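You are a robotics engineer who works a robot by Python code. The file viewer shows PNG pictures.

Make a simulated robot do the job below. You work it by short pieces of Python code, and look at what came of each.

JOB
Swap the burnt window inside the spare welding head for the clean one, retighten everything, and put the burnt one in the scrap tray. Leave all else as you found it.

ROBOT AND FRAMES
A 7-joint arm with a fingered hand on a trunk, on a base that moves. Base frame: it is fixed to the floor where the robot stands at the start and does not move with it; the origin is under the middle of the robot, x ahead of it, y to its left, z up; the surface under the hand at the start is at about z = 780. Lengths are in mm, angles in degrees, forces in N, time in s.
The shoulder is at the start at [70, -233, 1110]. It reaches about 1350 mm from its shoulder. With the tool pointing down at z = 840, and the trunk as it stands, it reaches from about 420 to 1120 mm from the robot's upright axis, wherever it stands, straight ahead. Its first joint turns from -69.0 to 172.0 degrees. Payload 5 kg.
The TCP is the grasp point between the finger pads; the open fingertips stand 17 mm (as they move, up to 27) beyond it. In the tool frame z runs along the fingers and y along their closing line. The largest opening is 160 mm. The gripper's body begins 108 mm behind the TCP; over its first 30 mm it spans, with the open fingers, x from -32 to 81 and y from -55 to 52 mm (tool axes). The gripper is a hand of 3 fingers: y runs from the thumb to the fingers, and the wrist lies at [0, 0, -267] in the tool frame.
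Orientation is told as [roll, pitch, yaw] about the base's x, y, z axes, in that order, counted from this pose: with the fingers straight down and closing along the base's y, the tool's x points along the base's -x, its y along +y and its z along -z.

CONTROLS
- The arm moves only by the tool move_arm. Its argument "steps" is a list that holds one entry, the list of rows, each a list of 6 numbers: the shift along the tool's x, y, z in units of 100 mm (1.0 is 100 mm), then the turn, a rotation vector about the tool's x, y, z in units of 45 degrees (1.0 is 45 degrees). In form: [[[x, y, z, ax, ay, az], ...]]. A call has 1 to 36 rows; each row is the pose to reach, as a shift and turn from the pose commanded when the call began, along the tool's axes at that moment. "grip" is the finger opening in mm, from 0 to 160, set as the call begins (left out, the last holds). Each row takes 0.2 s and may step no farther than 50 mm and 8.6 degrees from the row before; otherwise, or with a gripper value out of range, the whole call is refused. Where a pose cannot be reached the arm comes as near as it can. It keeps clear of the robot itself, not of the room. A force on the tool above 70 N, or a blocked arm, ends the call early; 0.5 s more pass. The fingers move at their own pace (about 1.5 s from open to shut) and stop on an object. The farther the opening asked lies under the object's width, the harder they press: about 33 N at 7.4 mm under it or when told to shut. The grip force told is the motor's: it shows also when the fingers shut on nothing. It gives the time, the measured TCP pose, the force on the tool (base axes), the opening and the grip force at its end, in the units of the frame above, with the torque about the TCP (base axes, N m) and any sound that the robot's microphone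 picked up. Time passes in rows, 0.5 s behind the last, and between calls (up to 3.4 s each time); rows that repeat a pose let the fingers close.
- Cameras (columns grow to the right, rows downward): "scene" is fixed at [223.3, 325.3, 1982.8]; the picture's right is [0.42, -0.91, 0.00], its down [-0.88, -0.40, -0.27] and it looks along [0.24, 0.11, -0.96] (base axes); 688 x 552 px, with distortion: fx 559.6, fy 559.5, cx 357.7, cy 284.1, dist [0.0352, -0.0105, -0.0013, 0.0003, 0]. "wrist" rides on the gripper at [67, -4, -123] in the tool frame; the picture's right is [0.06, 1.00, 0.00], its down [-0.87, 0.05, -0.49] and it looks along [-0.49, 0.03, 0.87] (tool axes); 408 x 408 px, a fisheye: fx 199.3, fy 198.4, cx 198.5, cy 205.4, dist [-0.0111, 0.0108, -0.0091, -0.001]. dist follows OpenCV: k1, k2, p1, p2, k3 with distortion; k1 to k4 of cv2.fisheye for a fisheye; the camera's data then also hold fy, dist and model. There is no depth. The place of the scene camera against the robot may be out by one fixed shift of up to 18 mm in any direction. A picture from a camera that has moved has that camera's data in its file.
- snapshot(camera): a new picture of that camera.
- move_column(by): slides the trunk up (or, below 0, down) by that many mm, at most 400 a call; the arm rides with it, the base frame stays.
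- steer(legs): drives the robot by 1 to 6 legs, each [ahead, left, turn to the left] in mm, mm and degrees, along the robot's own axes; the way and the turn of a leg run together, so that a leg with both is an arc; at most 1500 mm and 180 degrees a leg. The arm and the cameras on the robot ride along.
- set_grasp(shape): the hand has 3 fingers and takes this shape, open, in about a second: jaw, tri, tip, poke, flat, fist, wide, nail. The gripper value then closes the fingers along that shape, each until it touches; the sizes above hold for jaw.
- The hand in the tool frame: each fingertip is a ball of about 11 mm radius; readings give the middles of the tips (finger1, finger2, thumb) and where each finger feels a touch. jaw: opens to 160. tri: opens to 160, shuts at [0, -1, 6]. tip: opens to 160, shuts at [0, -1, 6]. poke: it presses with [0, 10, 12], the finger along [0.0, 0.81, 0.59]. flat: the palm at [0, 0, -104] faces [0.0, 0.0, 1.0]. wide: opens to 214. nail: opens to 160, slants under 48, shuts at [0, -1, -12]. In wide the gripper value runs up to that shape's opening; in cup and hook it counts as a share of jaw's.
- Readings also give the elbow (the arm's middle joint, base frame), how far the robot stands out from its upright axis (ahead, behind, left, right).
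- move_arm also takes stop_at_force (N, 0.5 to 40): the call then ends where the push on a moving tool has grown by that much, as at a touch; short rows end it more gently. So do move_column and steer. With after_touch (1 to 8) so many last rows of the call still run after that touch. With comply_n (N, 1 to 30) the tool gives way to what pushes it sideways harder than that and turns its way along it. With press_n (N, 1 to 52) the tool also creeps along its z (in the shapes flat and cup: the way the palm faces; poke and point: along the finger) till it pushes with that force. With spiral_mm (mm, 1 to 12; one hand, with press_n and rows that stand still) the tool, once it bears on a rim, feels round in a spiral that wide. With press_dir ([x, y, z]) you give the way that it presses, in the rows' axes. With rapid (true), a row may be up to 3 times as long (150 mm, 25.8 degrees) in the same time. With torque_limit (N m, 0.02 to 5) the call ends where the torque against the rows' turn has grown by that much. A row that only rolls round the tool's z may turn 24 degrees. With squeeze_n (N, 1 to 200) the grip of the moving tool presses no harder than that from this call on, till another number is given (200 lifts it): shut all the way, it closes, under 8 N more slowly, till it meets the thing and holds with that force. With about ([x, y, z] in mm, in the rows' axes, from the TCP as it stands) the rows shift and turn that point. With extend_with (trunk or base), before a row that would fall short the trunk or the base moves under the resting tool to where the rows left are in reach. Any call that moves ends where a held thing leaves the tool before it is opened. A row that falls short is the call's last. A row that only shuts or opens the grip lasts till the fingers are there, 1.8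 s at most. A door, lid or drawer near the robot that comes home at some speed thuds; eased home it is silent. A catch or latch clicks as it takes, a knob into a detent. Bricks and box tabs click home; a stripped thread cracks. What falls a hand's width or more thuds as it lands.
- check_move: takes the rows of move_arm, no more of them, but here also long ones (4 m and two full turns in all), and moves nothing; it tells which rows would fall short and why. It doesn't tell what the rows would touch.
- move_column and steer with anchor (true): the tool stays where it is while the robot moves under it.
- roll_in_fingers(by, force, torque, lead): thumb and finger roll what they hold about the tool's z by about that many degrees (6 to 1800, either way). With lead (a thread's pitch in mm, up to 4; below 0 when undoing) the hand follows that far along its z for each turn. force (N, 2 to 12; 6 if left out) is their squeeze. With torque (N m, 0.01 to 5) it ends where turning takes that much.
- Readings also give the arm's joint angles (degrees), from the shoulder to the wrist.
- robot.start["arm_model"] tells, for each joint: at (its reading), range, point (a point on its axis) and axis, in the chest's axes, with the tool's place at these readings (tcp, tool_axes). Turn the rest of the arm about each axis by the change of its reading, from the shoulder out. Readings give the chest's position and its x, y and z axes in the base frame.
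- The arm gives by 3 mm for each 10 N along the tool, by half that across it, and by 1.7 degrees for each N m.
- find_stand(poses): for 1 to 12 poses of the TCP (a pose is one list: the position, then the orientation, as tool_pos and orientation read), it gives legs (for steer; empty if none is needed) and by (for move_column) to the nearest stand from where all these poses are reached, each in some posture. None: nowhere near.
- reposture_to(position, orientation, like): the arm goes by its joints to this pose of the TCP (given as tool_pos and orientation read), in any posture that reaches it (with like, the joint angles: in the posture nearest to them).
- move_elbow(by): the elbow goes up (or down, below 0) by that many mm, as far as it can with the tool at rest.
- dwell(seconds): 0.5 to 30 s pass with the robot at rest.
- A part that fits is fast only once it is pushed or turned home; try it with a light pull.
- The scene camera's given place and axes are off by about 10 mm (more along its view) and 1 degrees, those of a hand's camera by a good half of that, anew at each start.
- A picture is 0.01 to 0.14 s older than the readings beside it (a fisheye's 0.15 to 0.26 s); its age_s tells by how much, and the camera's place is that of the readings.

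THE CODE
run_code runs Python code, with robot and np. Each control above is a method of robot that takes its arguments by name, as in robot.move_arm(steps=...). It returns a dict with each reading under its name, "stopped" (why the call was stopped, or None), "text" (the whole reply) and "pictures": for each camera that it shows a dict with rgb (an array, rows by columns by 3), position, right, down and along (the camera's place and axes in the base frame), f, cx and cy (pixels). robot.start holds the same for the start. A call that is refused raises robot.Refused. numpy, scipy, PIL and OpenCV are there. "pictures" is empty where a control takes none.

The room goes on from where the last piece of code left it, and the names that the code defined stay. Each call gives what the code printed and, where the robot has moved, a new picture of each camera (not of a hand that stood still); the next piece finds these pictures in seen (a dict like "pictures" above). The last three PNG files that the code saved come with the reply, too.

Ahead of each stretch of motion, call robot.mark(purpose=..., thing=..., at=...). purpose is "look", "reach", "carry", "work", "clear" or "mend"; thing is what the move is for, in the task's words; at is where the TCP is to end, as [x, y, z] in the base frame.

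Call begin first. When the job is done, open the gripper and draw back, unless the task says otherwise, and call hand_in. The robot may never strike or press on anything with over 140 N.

Request:
begin()

```text
The code runs in /workdir/runs/start0.
t: 0.0
tool_pos: [593.7, 250.4, 1088.0]
orientation: [0.0, 0.1, 0.0]
force: [-0.7, -0.1, 0.3]
torque: [0.01, 0.0, -0.01]
opening: 159.8
grasp_force: 0.0
shape: jaw
fingertips: [[15.2, 90.2, 7.3], [-14.6, 89.7, 6.9], [-0.5, -91.9, 5.1]]
joint angles: [127.3, -1.7, -92.9, 92.9, -83.7, 36.8, 95.7]
elbow: [513.6, -178.4, 1450.0]
trunk travel left (down, up): [-500.0, 440.0]
robot x, y, heading: [-3.1, -0.2, -0.1]
stands out: [651.0, 280.0, 354.0, 305.0]
chest position: [5.1, -1.5, 1110.3]
chest axes: [[1.0, 0.0, -0.0042], [0.0, 1.0, 0.0008], [0.0042, -0.0008, 1.0]]
at 0 s; pictures: scene, wrist
```

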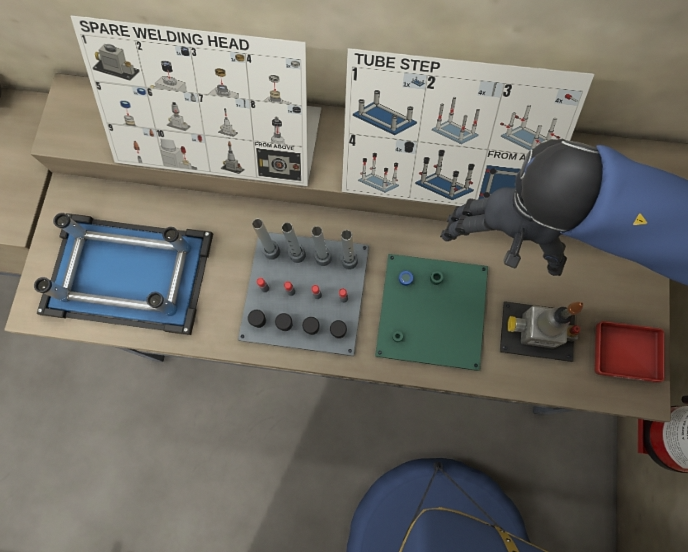

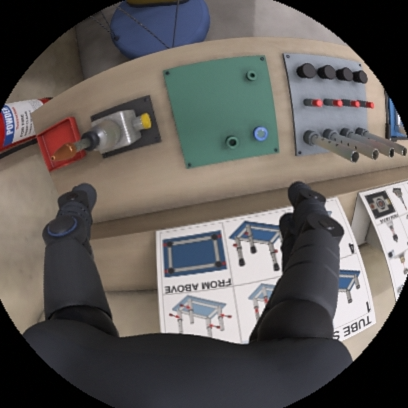

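```python
from PIL import Image
import cv2, json
print(robot.start.keys())
for k,v in robot.start.items():
    if k not in('pictures','text'): print(k,v)
for c,p in robot.start['pictures'].items():
    print(c,{k:v for k,v in p.items() if k!='rgb'})
def crop(img,box,s,name):
    im=Image.fromarray(img).crop(box); im=im.resize((int(im.width*s),int(im.height*s)),Image.LANCZOS); im.save(name)
S=robot.start['pictures']['scene']['rgb'];W=robot.start['pictures']['wrist']['rgb']
crop(S,(60,5,320,195),5,'a.png')
crop(S,(365,240,680,400),4.5,'b.png')
crop(W,(20,40,300,190),5,'c.png')
```

```text
dict_keys(['stopped', 'text', 't', 'tool_pos', 'orientation', 'force', 'torque', 'opening', 'grasp_force', 'shape', 'fingertips', 'joint angles', 'elbow', 'trunk travel left (down, up)', 'robot x, y, heading', 'stands out', 'chest position', 'chest axes', 'pictures', 'arm_model'])
stopped None
t 0.0
tool_pos [593.7, 250.4, 1088.0]
orientation [0.0, 0.1, 0.0]
force [-0.7, -0.1, 0.3]
torque [0.01, 0.0, -0.01]
opening 159.8
grasp_force 0.0
shape jaw
fingertips [[15.2, 90.2, 7.3], [-14.6, 89.7, 6.9], [-0.5, -91.9, 5.1]]
joint angles [127.3, -1.7, -92.9, 92.9, -83.7, 36.8, 95.7]
elbow [513.6, -178.4, 1450.0]
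trunk travel left (down, up) [-500.0, 440.0]
robot x, y, heading [-3.1, -0.2, -0.1]
stands out [651.0, 280.0, 354.0, 305.0]
chest position [5.1, -1.5, 1110.3]
chest axes [[1.0, 0.0, -0.0042], [0.0, 1.0, 0.0008], [0.0042, -0.0008, 1.0]]
arm_model {'at': [127.29, -1.7, -92.88, 92.88, -83.68, 36.82, 95.72], 'range': [[-66.0, 170.0], [-23.0, 147.0], [-147.0, 147.0], [2.0, 144.0], [-84.0, 84.0], [-115.0, 115.0], [-172.0, 172.0]], 'point': [[65.4, -144.4, 0.9], [65.4, -232.3, 1.0], [198.9, -227.3, 103.6], [510.8, -177.8, 340.7], [526.8, 247.5, 325.7], [583.5, 253.1, 250.7], [583.9, 253.0, 195.7]], 'axis': [[0.0, -1.0, 0.0008], [0.6091, -0.0006, -0.7931], [0.7927, 0.0301, 0.6088], [-0.6095, 0.0508, 0.7911], [0.7921, 0.0802, 0.6051], [-0.0996, 0.995, -0.0015], [0.0073, -0.0008, -1.0]], 'slides': [False, False, False, False, False, False, False], 'tcp': [585.5, 252.9, -16.0], 'tool_axes': [[-1.0, 0.0, -0.0073], [0.0, 1.0, -0.0008], [0.0073, -0.0008, -1.0]]}
scene {'position': array([ 223.3,  325.3, 1982.8]), 'right': array([ 0.4164, -0.9092,  0.    ]), 'down': array([-0.8764, -0.4014, -0.266 ]), 'along': array([ 0.2419,  0.1108, -0.964 ]), 'f': 559.6, 'cx': 357.7, 'cy': 284.1, 'fy': 559.5, 'dist': array([ 0.0352, -0.0105, -0.0013,  0.0003,  0.    ]), 'model': 'radial', 'age_s': 0.021}
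wrist {'position': array([ 528.3,  247.6, 1210.4]), 'right': array([-0.0633,  0.998 ,  0.002 ]), 'down': array([0.8693, 0.0542, 0.4913]), 'along': array([ 0.4902,  0.0328, -0.871 ]), 'f': 199.3, 'cx': 198.5, 'cy': 205.4, 'fy': 198.4, 'dist': array([-0.0111,  0.0108, -0.0091, -0.001 ]), 'model': 'fisheye', 'age_s': 0.174}
at 0 s; pictures: a.png, b.png, c.png
```

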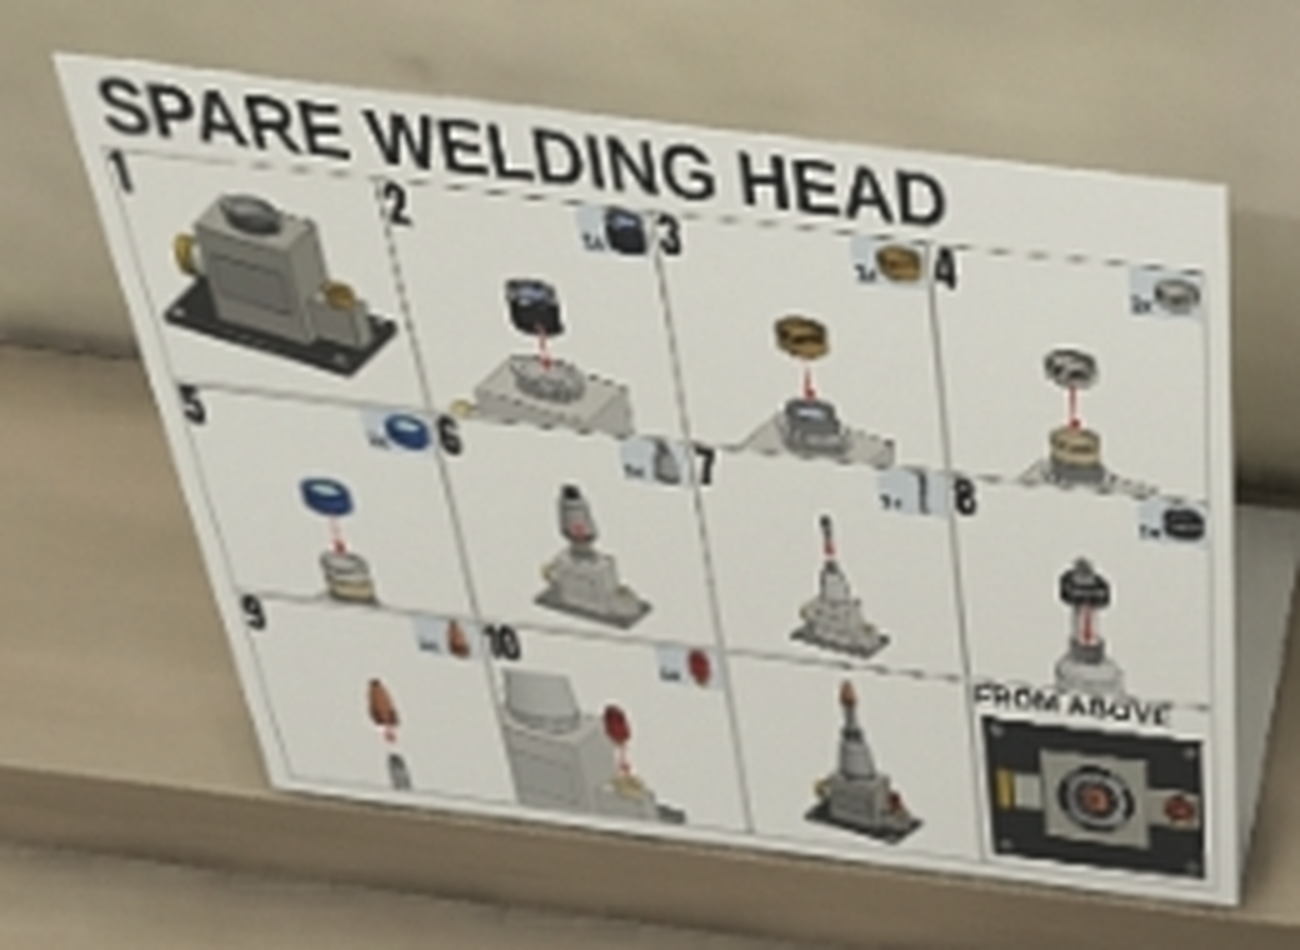

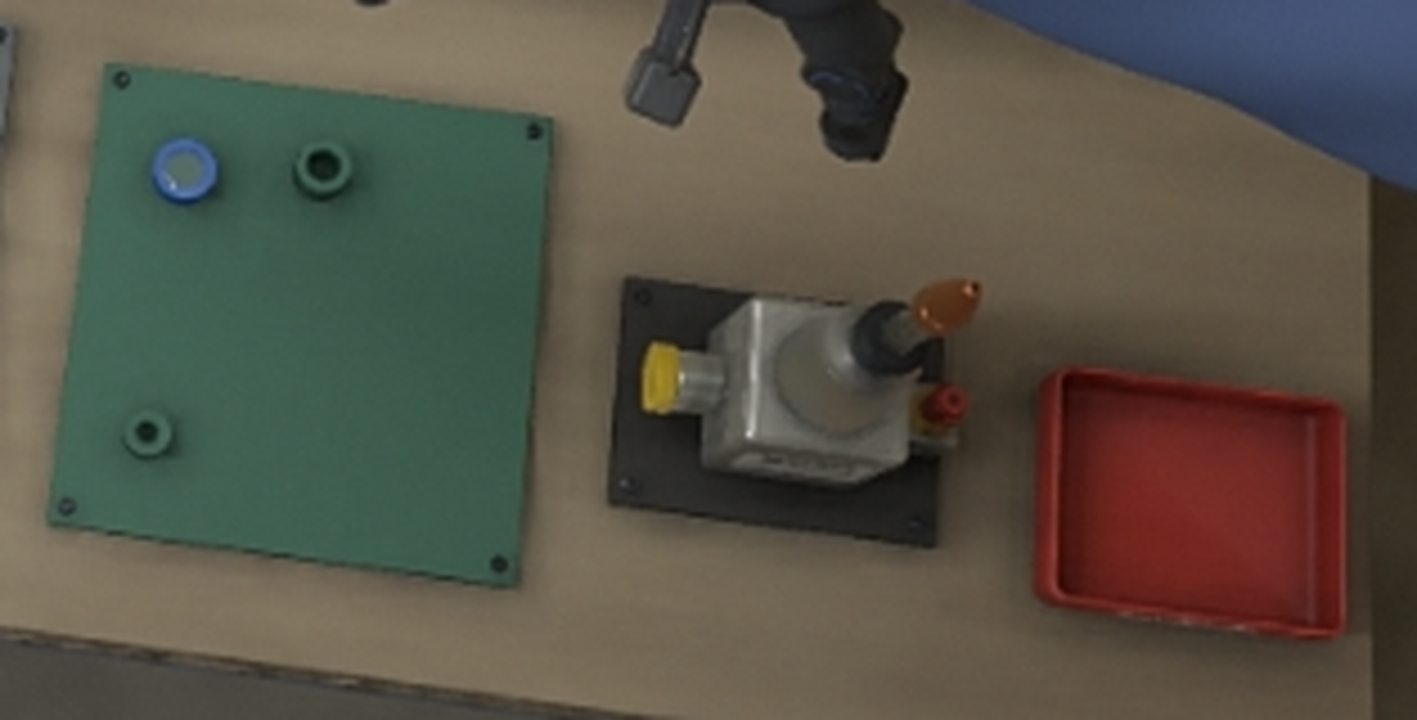

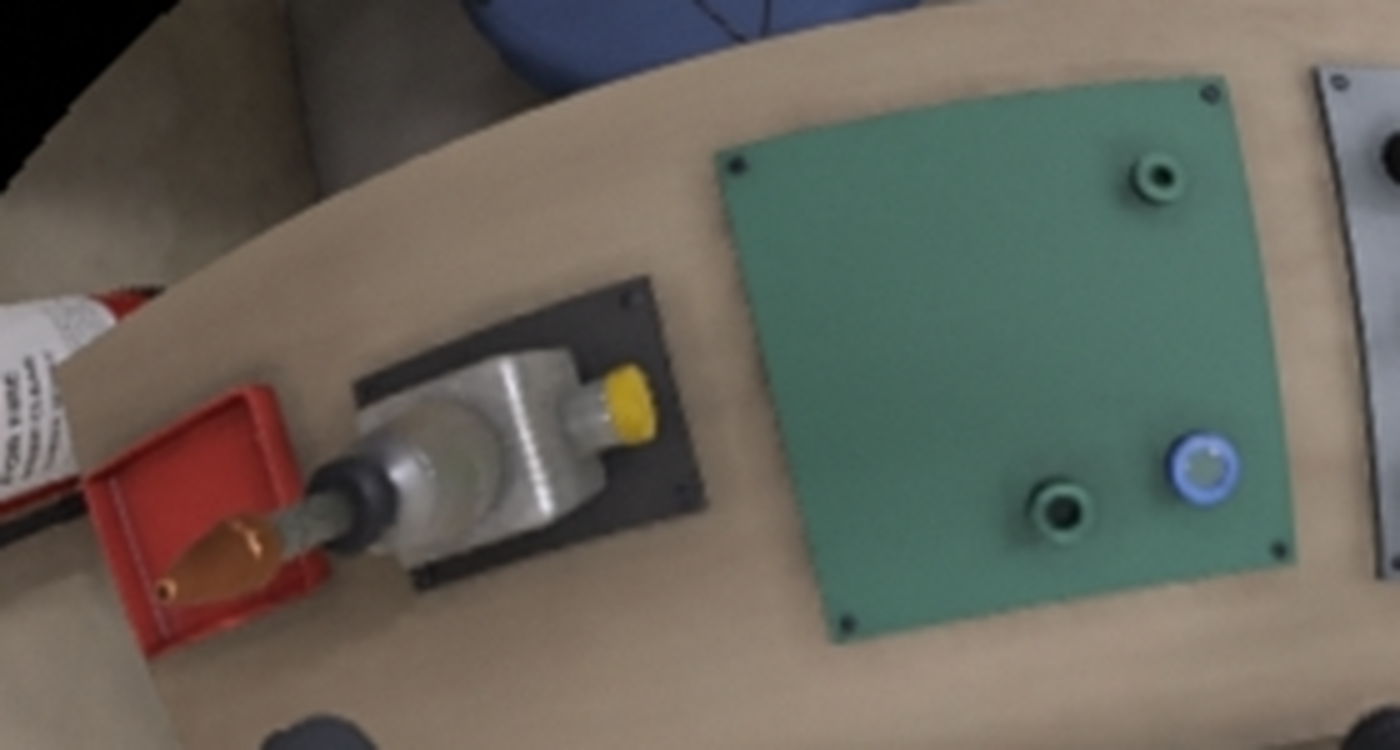

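```python
def avg(cam,n=8):
    ps=[robot.snapshot(camera=cam)['pictures'][cam] for i in range(n)]
    p=dict(ps[-1]); p['rgb']=np.mean([q['rgb'].astype(float) for q in ps],0).round().astype(np.uint8); return p
S0=avg('scene',10); W0=avg('wrist',10)
S=S0['rgb']
src=np.float32([[71,16],[305.5,42],[307.5,186],[114.5,162]])
dst=np.float32([[0,0],[1500,0],[1500,1150],[0,1150]])
H=cv2.getPerspectiveTransform(src,dst)
o=cv2.warpPerspective(S,H,(1500,1150),flags=cv2.INTER_LANCZOS4)
g=cv2.GaussianBlur(o,(0,0),6); o=cv2.addWeighted(o,1.8,g,-0.8,0)
Image.fromarray(o).save('a.png')
crop(S,(490,285,610,370),11,'b.png')
crop(W0['rgb'],(40,85,170,185),10,'c.png')
```

```text
at 0 s; pictures: a.png, b.png, c.png
```

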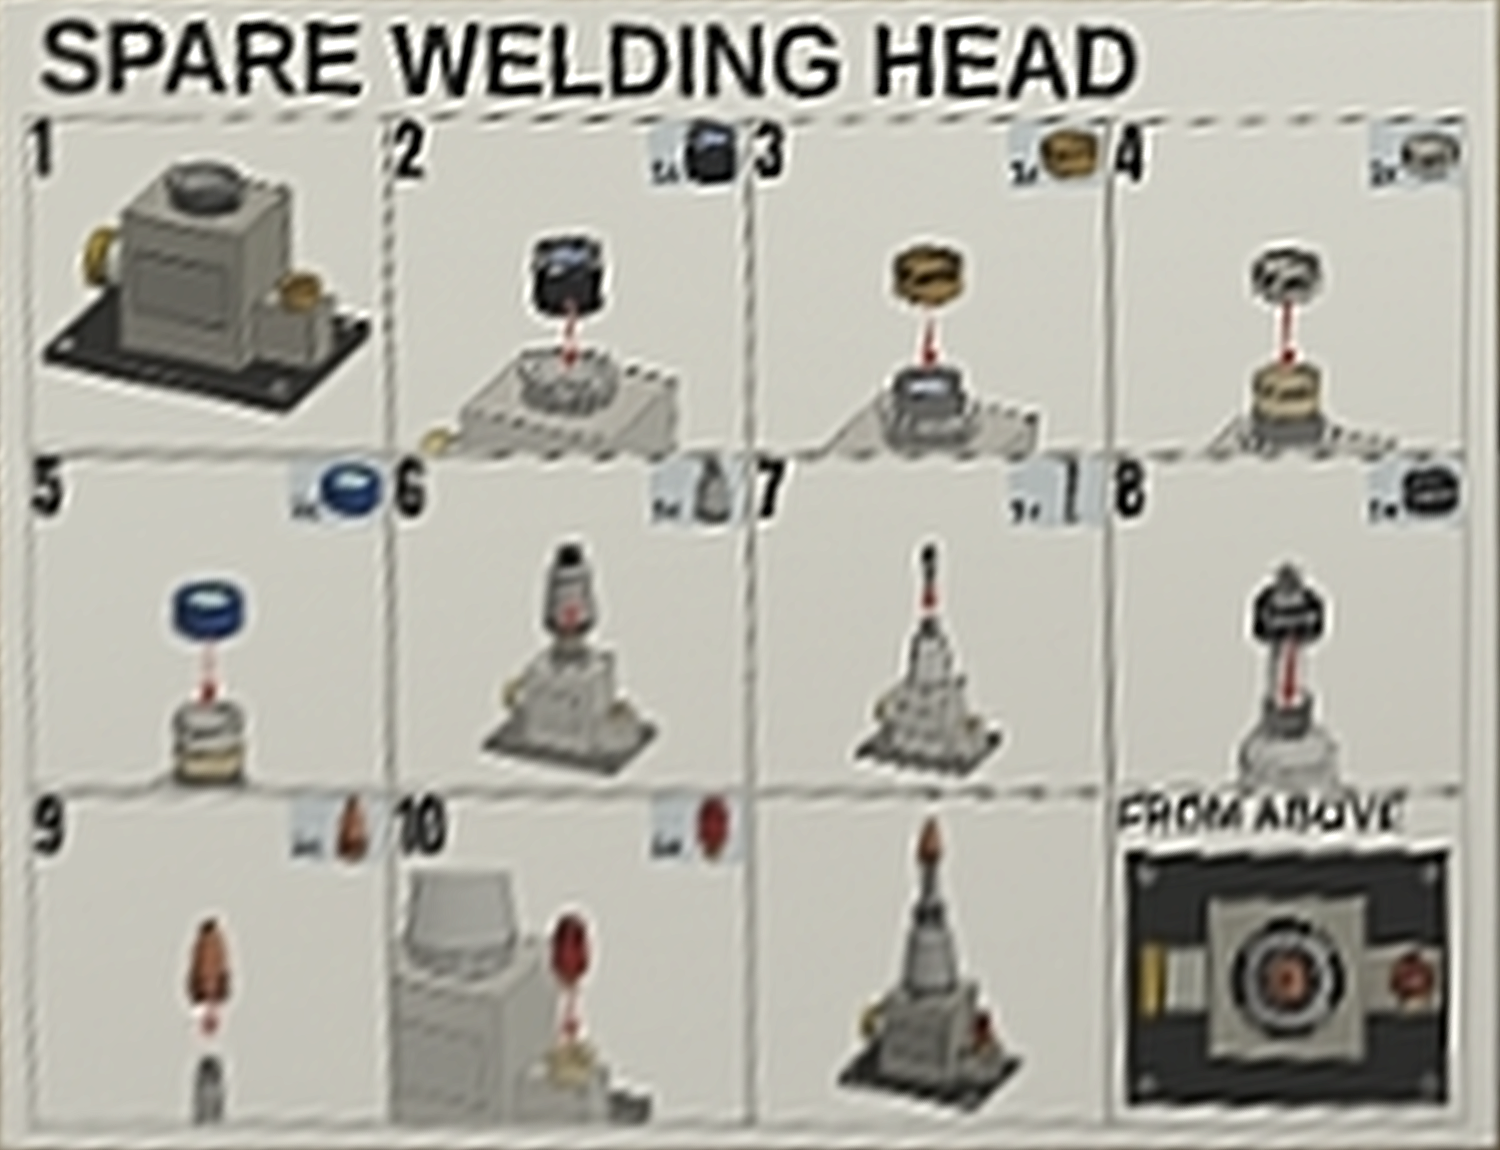

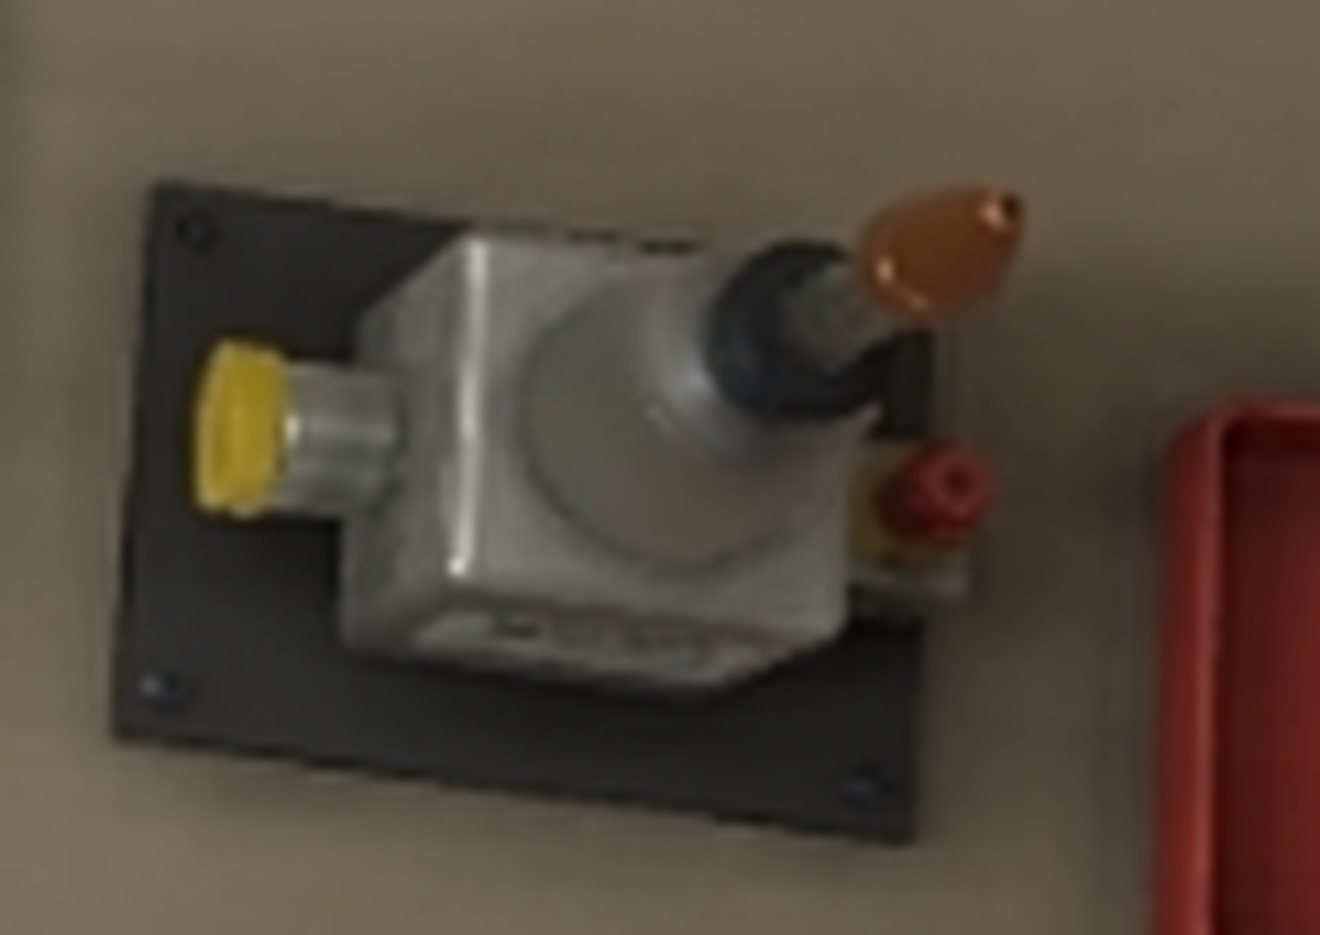

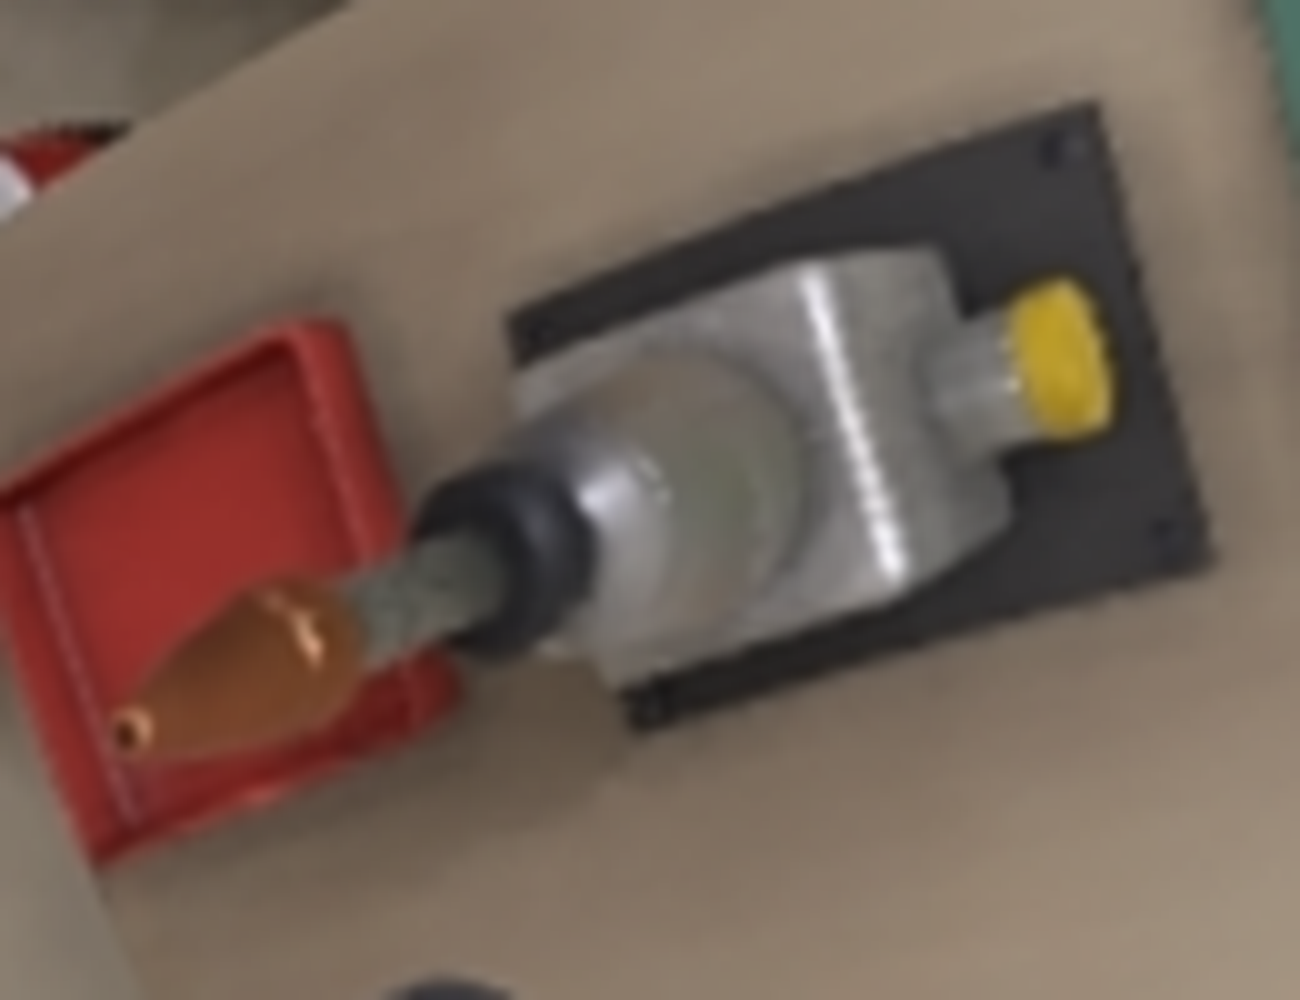

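```python
from scipy.spatial.transform import Rotation as Rot
from scipy.optimize import least_squares
def Rc(p): return np.stack([p['right'],p['down'],p['along']],1)
def ray(p,u,v):
    K=np.array([[p['f'],0,p['cx']],[0,p['fy'],p['cy']],[0,0,1.]])
    if p['model']=='fisheye':
        x=(u-p['cx'])/p['f'];y=(v-p['cy'])/p['fy'];rd=np.hypot(x,y);th=rd;k=p['dist']
        for i in range(20): th=rd/(1+k[0]*th**2+k[1]*th**4+k[2]*th**6+k[3]*th**8)
        d=np.array([np.sin(th)*x/max(rd,1e-9),np.sin(th)*y/max(rd,1e-9),np.cos(th)])
    else:
        q=cv2.undistortPoints(np.array([[[u,v]]],float),K,np.array(p['dist'],float))[0,0]; d=np.array([q[0],q[1],1])
    d=Rc(p)@d; return d/np.linalg.norm(d)
def proj(p,X):
    X=np.atleast_2d(np.array(X,float)); c=(X-p['position'])@Rc(p)
    if p['model']=='fisheye':
        r=np.hypot(c[:,0],c[:,1]);th=np.arctan2(r,c[:,2]);k=p['dist'];rd=th*(1+k[0]*th**2+k[1]*th**4+k[2]*th**6+k[3]*th**8)
        return np.stack([p['cx']+p['f']*rd*c[:,0]/r,p['cy']+p['fy']*rd*c[:,1]/r],1)
    K=np.array([[p['f'],0,p['cx']],[0,p['fy'],p['cy']],[0,0,1.]])
    return cv2.projectPoints(c,np.zeros(3),np.zeros(3),K,np.array(p['dist'],float))[0][:,0]
def onz(p,u,v,z):
    d=ray(p,u,v); return p['position']+d*(z-p['position'][2])/d[2]
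def tri(obs):
    A=np.zeros((3,3));b=np.zeros(3)
    for p,u,v in obs:
        d=ray(p,u,v);M=np.eye(3)-np.outer(d,d);A+=M;b+=M@p['position']
    X=np.linalg.solve(A,b)
    return X,[float(np.linalg.norm(np.cross(X-p['position'],ray(p,u,v)))) for p,u,v in obs]
def cp(box,s,x,y): return (box[0]+x/s-0.5,box[1]+y/s-0.5)
sb=lambda x,y:cp((365,240),4.5,x,y); wb=lambda x,y:cp((20,40),5,x,y)
sh=lambda x,y:cp((490,285),11,x,y); wh=lambda x,y:cp((40,85),10,x,y)
pts={'m_fl':(sb(122,79),wb(1279,550)),'m_fr':(sb(534,131),wb(847,624)),'m_nl':(sb(67,507),wb(1211,94)),'m_nr':(sb(499,565),wb(738,164)),
'win':(sb(185,170),wb(1205,467)),'sockB':(sb(323,165),wb(1063,511)),'sockS':(sb(147,432),wb(1161,177)),
'h_fl':(sh(195,228),wh(1168,540)),'h_nl':(sh(160,688),wh(1060,150)),'tip':(sh(1008,205),wh(128,735)),
'box_fl':(sh(478,243),wh(895,580)),'box_nl':(sh(458,575),wh(808,272)),'nut':(sh(815,315),wh(470,580))}
np.set_printoptions(precision=1,suppress=True)
for k,(a,b) in pts.items():
    X,e=tri([(S0,*a),(W0,*b)]); print(k,X,np.round(e,1),onz(S0,*a,785),onz(W0,*b,785))
```

```text
m_fl [605.7 418.2 808.8] [0.4 0.4] [613.  419.9 785. ] [610.7 428.5 785. ]
m_fr [601.8 240.3 977.1] [1.1 1.1] [673.1 223.2 785. ] [663.8 235.6 785. ]
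m_nl [407.9 363.3 793.2] [7.1 7.1] [405.3 357.5 785. ] [409.1 371.9 785. ]
m_nr [463.1 171.6 792.6] [10. 10.] [465.5 160.4 785. ] [461.6 180.5 785. ]
win [571.2 371.7 828.2] [1.7 1.7] [582.6 372.5 785. ] [577.6 386.9 785. ]
sockB [591.8 312.8 853.5] [0.9 0.9] [613.4 311.5 785. ] [604.9 326.  785. ]
sockS [453.2 342.  809. ] [6. 6.] [454.5 337.2 785. ] [452.  353.2 785. ]
h_fl [607.9 156.1 799.8] [9.4 9.4] [616.5 145.  785. ] [607.2 162.2 785. ]
h_nl [523.6 128.1 785.5] [9.6 9.6] [527.1 118.7 785. ] [520.8 137.4 785. ]
tip [ 592.7   63.3 1008.7] [7.9 7.9] [687.9   0.5 785. ] [ 647.1 -132.7  785. ]
box_fl [614.2 107.9 829.3] [9.1 9.1] [637.  93. 785.] [616.4  99.2 785. ]
box_nl [548.7  94.4 843.6] [10. 10.] [572.3  73.8 785. ] [545.3  80.3 785. ]
nut [593.5  65.7 921.4] [8.7 8.7] [650.8  27.7 785. ] [612.5 -12.4 785. ]
at 0 s; pictures: none, as the robot has not moved
```

```python
for k,a in {'fl':sh(195,228),'nl':sh(160,688),'nr':sh(862,785)}.items(): print(k,onz(S0,*a,786))
for k,a in {'fl':wh(1168,540),'nl':wh(1060,150),'nr':wh(540,335),'fr':wh(652,705)}.items(): print(k,onz(W0,*a,786))
def hz(p,u,v,xy):
    d=ray(p,u,v);o=p['position'];t=((np.array(xy)-o[:2])@d[:2])/(d[:2]@d[:2]);X=o+t*d;return X,np.linalg.norm(X[:2]-xy),t
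cS=(onz(S0,*sh(195,228),786)+onz(S0,*sh(862,785),786))[:2]/2
cW=(onz(W0,*wh(1168,540),786)+onz(W0,*wh(540,335),786))[:2]/2
print(cS,cW)
for k,a in {'tip':sh(1008,205),'nozbase':sh(920,260),'nuttop':sh(815,315),'conebase':sh(680,420)}.items(): print(k,hz(S0,*a,cS))
for k,a in {'tip':wh(128,735),'nozbase':wh(300,650),'nuttop':wh(470,575),'conebase':wh(670,490)}.items(): print(k,hz(W0,*a,cW))
```

```text
fl [616.2 145.1 786. ]
nl [526.8 118.9 786. ]
nr [565.6 -10.7 786. ]
fl [607.  162.4 786. ]
nl [520.8 137.6 786. ]
nr [554.8  12.5 786. ]
fr [645.   35.8 786. ]
[590.9  67.2] [580.9  87.5]
tip (array([ 591.4,   67.9, 1033.7]), np.float64(0.8750295520551549), np.float64(1050.0358853579157))
nozbase (array([591.3,  67.7, 996.1]), np.float64(0.6138251113819944), np.float64(1084.1575249998975))
nuttop (array([591.9,  68.7, 949.8]), np.float64(1.7892762947890908), np.float64(1126.3904401128743))
conebase (array([589.9,  65.8, 874.8]), np.float64(1.7104842721356972), np.float64(1195.5914126417085))
tip (array([ 578.6,   86.7, 1030.4]), np.float64(2.451969146180991), np.float64(246.545559244943))
nozbase (array([578.9,  86.8, 993.2]), np.float64(2.092007155308759), np.float64(274.8958132368275))
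nuttop (array([579.6,  87. , 947.5]), np.float64(1.3705750643918428), np.float64(312.24773108486215))
conebase (array([579.9,  87.1, 874.7]), np.float64(1.056920419236164), np.float64(375.6723402333447))
at 0 s; pictures: none, as the robot has not moved
```

```python
R0=np.diag([-1.,1,-1])
def Rof(o): return Rot.from_euler('xyz',o,degrees=True).as_matrix()@R0
def oOf(R): return Rot.from_matrix(R@R0).as_euler('xyz',degrees=True)
def RT(psi,tilt): return Rof([0,-tilt,psi])
print(RT(0,30))
last=robot.start
CP=np.array(last['tool_pos']);CR=Rof(last['orientation'])
def rows_of(poses,P=None,R=None):
    P=CP if P is None else P; R=CR if R is None else R
    return [[*(R.T@(np.array(p)-P)/100).tolist(),*(Rot.from_matrix(R.T@r).as_rotvec(degrees=True)/45).tolist()] for p,r in poses]
AX=np.array([581.,87.])
for tilt in (30,):
    poses=[([*AX,905],RT(ps,tilt)) for ps in (0,-30,-50,-70,-90,-50,0,40,80,110,130,150,170)]
    r=robot.check_move(steps=[rows_of(poses)]); print(r['text'])
print(robot.find_stand(poses=[[*AX,905,0,-30,ps] for ps in (-60,-30,0,30,60,90,120)])['text'])
```

```text
[[-0.9  0.   0.5]
 [ 0.   1.   0. ]
 [-0.5  0.  -0.9]]
would fall short: row 4, 5, 6 (row 4: joint 5, 7 at its end (1 is at the shoulder); short by 2.0 mm and 4.0 degrees; another posture of the arm reaches the last pose; with extend_with the robot looks for a place from which the rows are in reach)
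fingertips at the last pose, as now bent (base frame): [[575.0, -2.0, 893.0], [549.0, 3.0, 908.0], [595.0, 180.0, 902.0]]
legs: []
by: 0.0
at 0 s; pictures: scene, wrist
```

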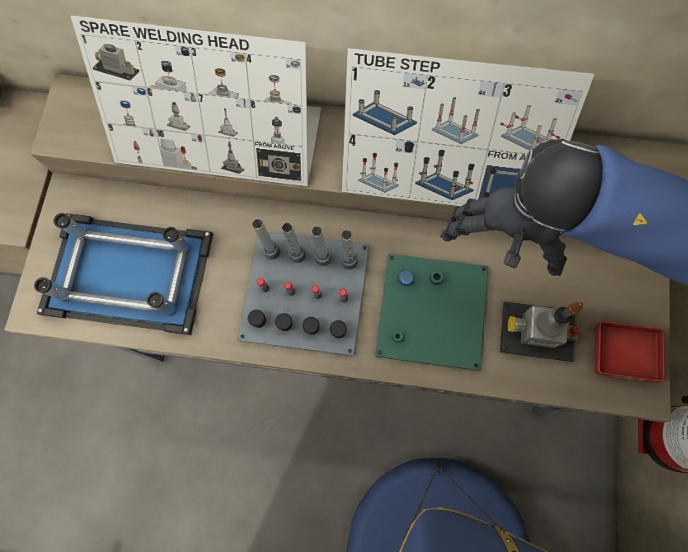

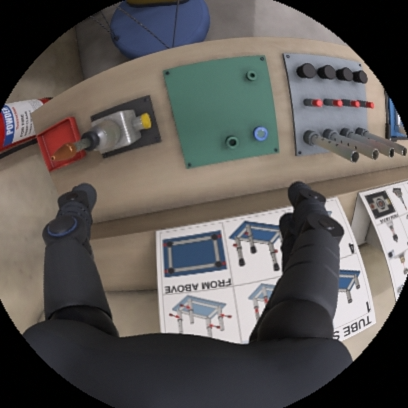

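```python
def overlay(p,box,s,circles,name,pts=()):
    im=np.array(Image.fromarray(p['rgb']).crop(box).resize((int((box[2]-box[0])*s),int((box[3]-box[1])*s)),Image.BICUBIC))
    a=np.linspace(0,2*np.pi,73)
    for (x,y,z,r) in circles:
        q=proj(p,np.stack([x+r*np.cos(a),y+r*np.sin(a),np.full_like(a,z)],1))
        q=(q+0.5-np.array(box[:2]))*s
        for u,v in q: cv2.circle(im,(int(u),int(v)),1,(0,255,255),-1)
    for X in pts:
        q=(proj(p,X)[0]+0.5-np.array(box[:2]))*s; cv2.drawMarker(im,(int(q[0]),int(q[1])),(255,0,255),cv2.MARKER_CROSS,14,1)
    Image.fromarray(im).save(name)
ax=(579.5,87)
overlay(W0,(40,85,170,185),10,[(*ax,875,27),(*ax,925,21),(*ax,935,15),(*ax,947,15),(*ax,994,11),(*ax,1030,2.5)],'a.png')
ax=(591,67.5)
overlay(S0,(490,285,610,370),11,[(*ax,875,27),(*ax,925,21),(*ax,935,15),(*ax,947,15),(*ax,994,11),(*ax,1033,2.5)],'b.png')
```

```text
at 0 s; pictures: a.png, b.png
```

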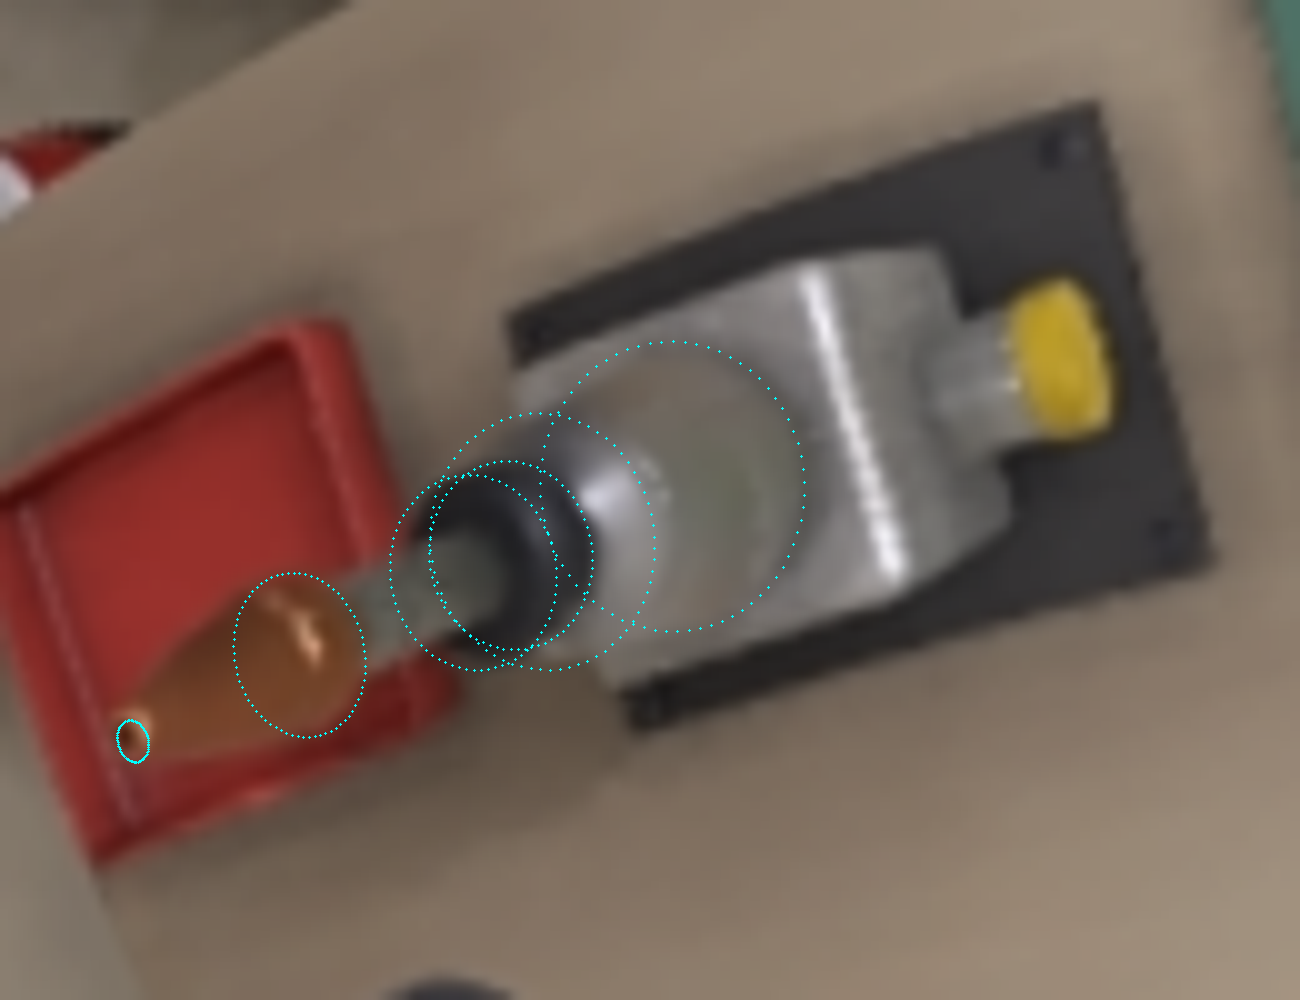

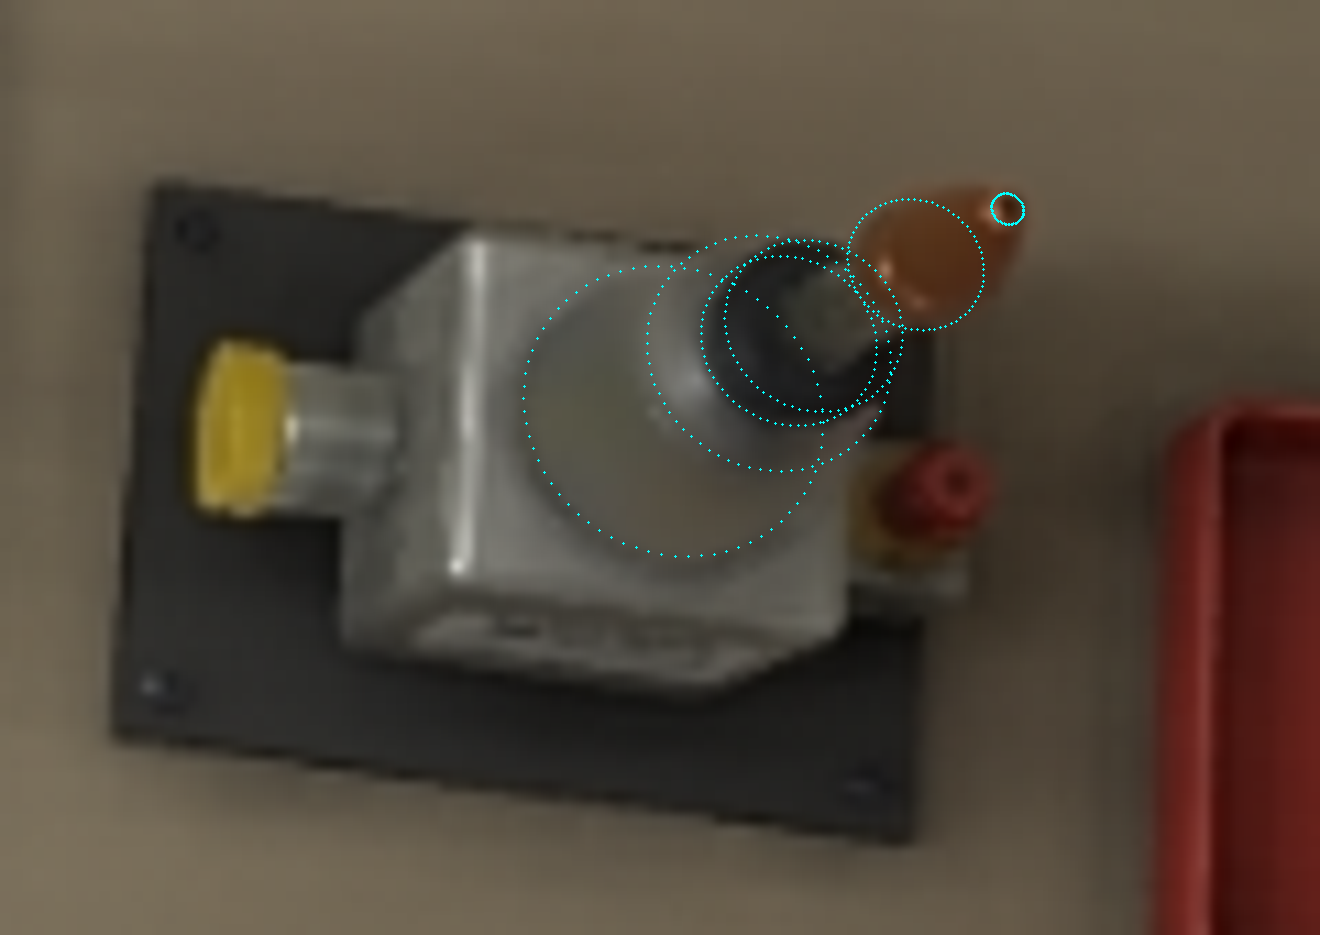

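```python
from scipy.spatial.transform import Slerp
LOG=[]
def show(r):
    print({k:r.get(k) for k in ('stopped','t','tool_pos','orientation','force','torque','opening','grasp_force','fingertips','joint angles')})
    extra={k:v for k,v in r.items() if k not in robot.start}
    if extra: print(extra)
def run(poses,verbose=True,**kw):
    global CP,CR,last
    r=robot.move_arm(steps=[rows_of(poses)],**kw); last=r; LOG.append(r)
    if r['stopped'] or 'press_n' in kw or 'comply_n' in kw:
        CP=np.array(r['tool_pos']);CR=Rof(r['orientation'])
    else: CP=np.array(poses[-1][0],float);CR=poses[-1][1]
    if verbose: show(r)
    return r
def path(ctrl,R1,step=32,ang=7,P0=None,Ra=None,n=None):
    P0=CP if P0 is None else P0; Ra=CR if Ra is None else Ra
    C=np.array([P0]+[np.array(c,float) for c in ctrl])
    def bez(t):
        Q=C.copy()
        while len(Q)>1: Q=Q[:-1]*(1-t)+Q[1:]*t
        return Q[0]
    sl=Slerp([0,1],Rot.from_matrix([Ra,R1]))
    for N in range(n or 1,200):
        u=np.arange(N+1)/N; t=0.5*u+0.5*(3*u**2-2*u**3)
        Ps=np.array([bez(x) for x in t]);Rs=sl(np.clip(t,0,1))
        if np.linalg.norm(np.diff(Ps,axis=0),axis=1).max()<=step and np.degrees((Rs[:-1].inv()*Rs[1:]).magnitude()).max()<=ang: break
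    return [(Ps[i],Rs[i].as_matrix()) for i in range(1,N+1)]
Rg=RT(-40,30); G=np.array([580,87,903.]); pre=G-95*Rg[:,2]
ps=path([[520,185,1060],pre],Rg)
for p,R in ps:
    print(p,[ (np.round(np.linalg.norm((p+R@np.array(t))[:2]-AX)),np.round((p+R@np.array(t))[2])) for t in ([0,-92,5],[0,-57,5],[-15,57,5],[-35,0,-104])])
print(robot.check_move(steps=[rows_of(ps)])['text'])
robot.mark(purpose='reach',thing='cone of the spare welding head',at=G.tolist())
r=run(ps,grip=85)
W1=avg('wrist',6)
crop(W1['rgb'],(100,40,320,330),4,'a.png')
print(r['text'])
```

```text
[ 583.5  240.9 1083.7] [(np.float64(62.0), np.float64(1080.0)), (np.float64(97.0), np.float64(1079.0)), (np.float64(211.0), np.float64(1079.0)), (np.float64(157.0), np.float64(1189.0))]
[ 571.   227.6 1076.8] [(np.float64(53.0), np.float64(1074.0)), (np.float64(85.0), np.float64(1073.0)), (np.float64(196.0), np.float64(1072.0)), (np.float64(141.0), np.float64(1183.0))]
[ 558.6  211.5 1067.3] [(np.float64(53.0), np.float64(1066.0)), (np.float64(76.0), np.float64(1065.0)), (np.float64(177.0), np.float64(1062.0)), (np.float64(125.0), np.float64(1175.0))]
[ 548.3  193.7 1055.2] [(np.float64(62.0), np.float64(1055.0)), (np.float64(71.0), np.float64(1053.0)), (np.float64(156.0), np.float64(1051.0)), (np.float64(110.0), np.float64(1164.0))]
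[ 541.3  175.3 1041. ] [(np.float64(74.0), np.float64(1040.0)), (np.float64(70.0), np.float64(1039.0)), (np.float64(135.0), np.float64(1038.0)), (np.float64(98.0), np.float64(1151.0))]
[ 538.2  157.3 1025.5] [(np.float64(86.0), np.float64(1024.0)), (np.float64(71.0), np.float64(1023.0)), (np.float64(113.0), np.float64(1024.0)), (np.float64(89.0), np.float64(1135.0))]
[ 538.3  141.  1009.9] [(np.float64(94.0), np.float64(1008.0)), (np.float64(72.0), np.float64(1007.0)), (np.float64(93.0), np.float64(1010.0)), (np.float64(81.0), np.float64(1119.0))]
[540.7 127.3 995.9] [(np.float64(100.0), np.float64(993.0)), (np.float64(73.0), np.float64(992.0)), (np.float64(77.0), np.float64(998.0)), (np.float64(75.0), np.float64(1104.0))]
[543.6 117.5 985.3] [(np.float64(103.0), np.float64(981.0)), (np.float64(74.0), np.float64(981.0)), (np.float64(65.0), np.float64(988.0)), (np.float64(70.0), np.float64(1093.0))]
every row is in reach
fingertips at the last pose, as now bent (base frame): [[594.0, 194.0, 973.0], [614.0, 177.0, 988.0], [486.0, 47.0, 982.0]]
{'stopped': None, 't': 2.9, 'tool_pos': [542.5, 117.8, 987.0], 'orientation': [0.0, -30.1, -40.2], 'force': [0.3, 0.5, -1.2], 'torque': [0.03, -0.01, 0.0], 'opening': 85.0, 'grasp_force': 0.1, 'fingertips': [[15.3, 52.8, 5.7], [-14.7, 52.6, 5.3], [-0.4, -53.7, 4.8]], 'joint angles': [144.3, -7.9, -109.6, 120.8, -71.1, 25.2, 158.6]}
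{"joints allow a turn about the tool's z of": [10.0, -220.0]}
t: 2.9
tool_pos: [542.5, 117.8, 987.0]
orientation: [0.0, -30.1, -40.2]
force: [0.3, 0.5, -1.2]
torque: [0.03, -0.01, 0.0]
opening: 85.0
grasp_force: 0.1
shape: jaw
fingertips: [[15.3, 52.8, 5.7], [-14.7, 52.6, 5.3], [-0.4, -53.7, 4.8]]
joint angles: [144.3, -7.9, -109.6, 120.8, -71.1, 25.2, 158.6]
elbow: [402.6, -119.1, 1551.2]
joints allow a turn about the tool's z of: [10.0, -220.0]
trunk travel left (down, up): [-500.0, 440.0]
robot x, y, heading: [-3.1, -0.2, -0.1]
stands out: [610.0, 280.0, 280.0, 312.0]
chest position: [2.5, -0.5, 1109.9]
chest axes: [[1.0, 0.0, -0.0032], [0.0, 1.0, 0.0007], [0.0032, -0.0007, 1.0]]
at 3 s; pictures: scene, wrist, a.png
```

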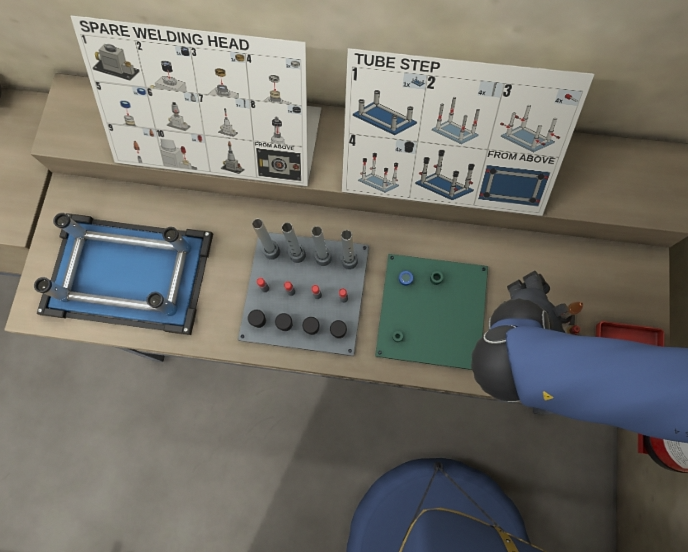

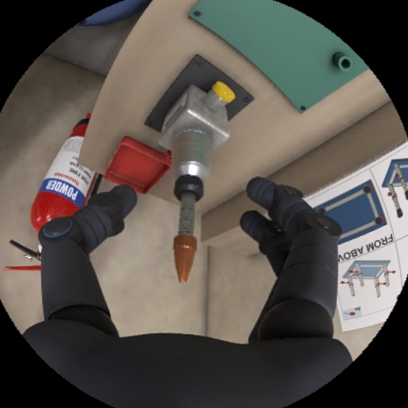

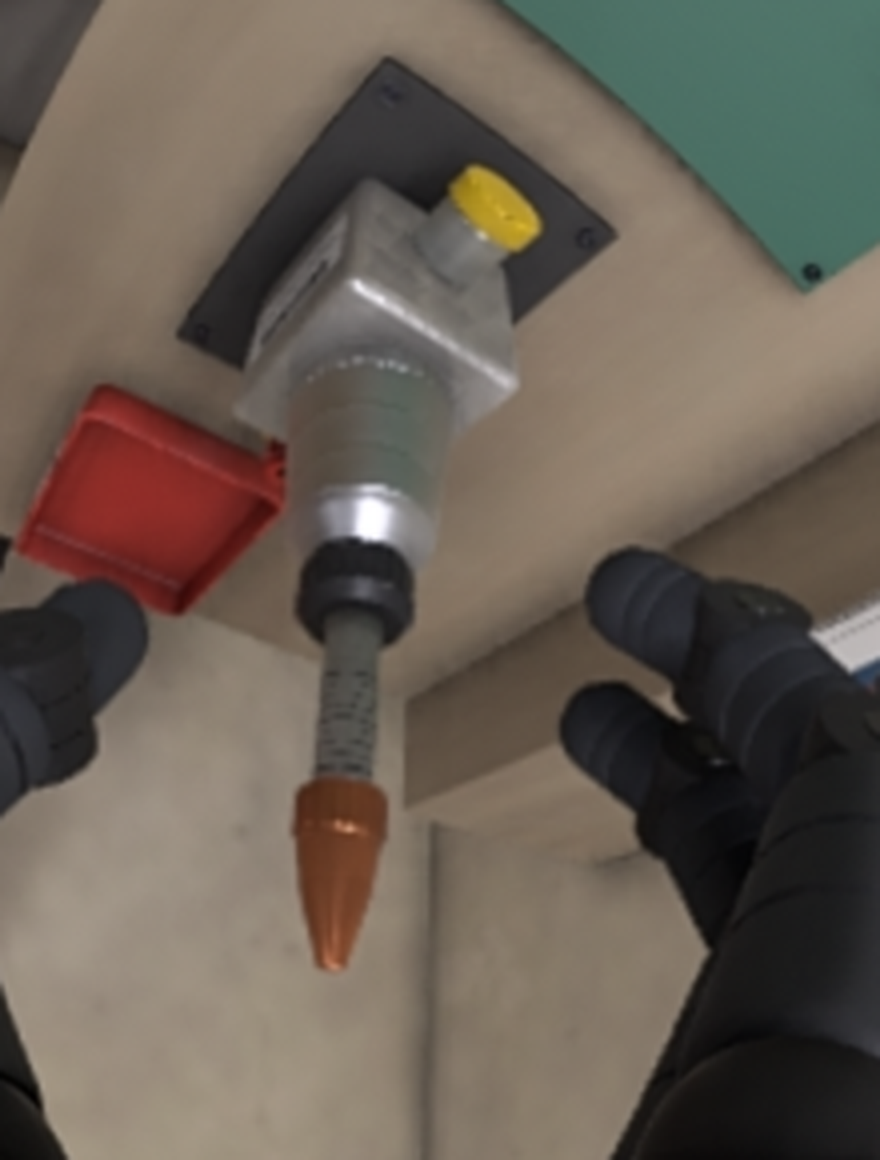

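```python
def tag(p,r):
    p=dict(p); p['tp']=np.array(r['tool_pos']); p['tR']=Rof(r['orientation']); p['tips']=np.array(r['fingertips']); return p
W0=tag(W0,robot.start); W1=tag(W1,last)
for p in (W0,W1): print(p['tR'].T@(p['position']-p['tp']), np.round(p['tR'].T@Rc(p)*1000))
def ballpts(p,X,r):
    d=X-p['position'];D=np.linalg.norm(d);d/=D;a=np.cross(d,[0.3,0.2,1]);a/=np.linalg.norm(a);b=np.cross(d,a);t=np.linspace(0,2*np.pi,40)
    al=np.arcsin(r/D); return p['position']+100*(np.cos(al)*d+np.sin(al)*(np.outer(np.cos(t),a)+np.outer(np.sin(t),b)))
def ov(p,box,s,name,circles=(),tips=True,pts=()):
    im=np.array(Image.fromarray(p['rgb']).crop(box).resize((int((box[2]-box[0])*s),int((box[3]-box[1])*s)),Image.BICUBIC))
    a=np.linspace(0,2*np.pi,49);L=[]
    for (x,y,z,r) in circles: L.append(np.stack([x+r*np.cos(a),y+r*np.sin(a),np.full_like(a,z)],1))
    if tips:
        for t in p['tips']: L.append(ballpts(p,p['tp']+p['tR']@t,11))
    for Q in L:
        for u,v in (proj(p,Q)+0.5-np.array(box[:2]))*s: cv2.circle(im,(int(u),int(v)),1,(0,255,255),-1)
    for X in pts:
        q=(proj(p,X)[0]+0.5-np.array(box[:2]))*s; cv2.drawMarker(im,(int(q[0]),int(q[1])),(255,0,255),cv2.MARKER_CROSS,14,1)
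    Image.fromarray(im).save(name)
ax=(579.5,87)
ov(W1,(90,100,310,290),6,'a.png',[(*ax,875,27),(*ax,925,21),(*ax,935,15),(*ax,947,15),(*ax,994,11),(*ax,1030,2.5)])
ov(W0,(40,160,350,260),4.5,'b.png')
crop(W1['rgb'],(130,0,370,140),6,'c.png')
```

```text
[  65.6   -2.8 -122.3] [[  63. -868. -492.]
 [ 998.   54.   33.]
 [  -2. -493.  870.]]
[  66.1   -1.8 -123.6] [[  62. -869. -492.]
 [ 998.   53.   31.]
 [  -1. -493.  870.]]
at 3 s; pictures: a.png, b.png, c.png
```

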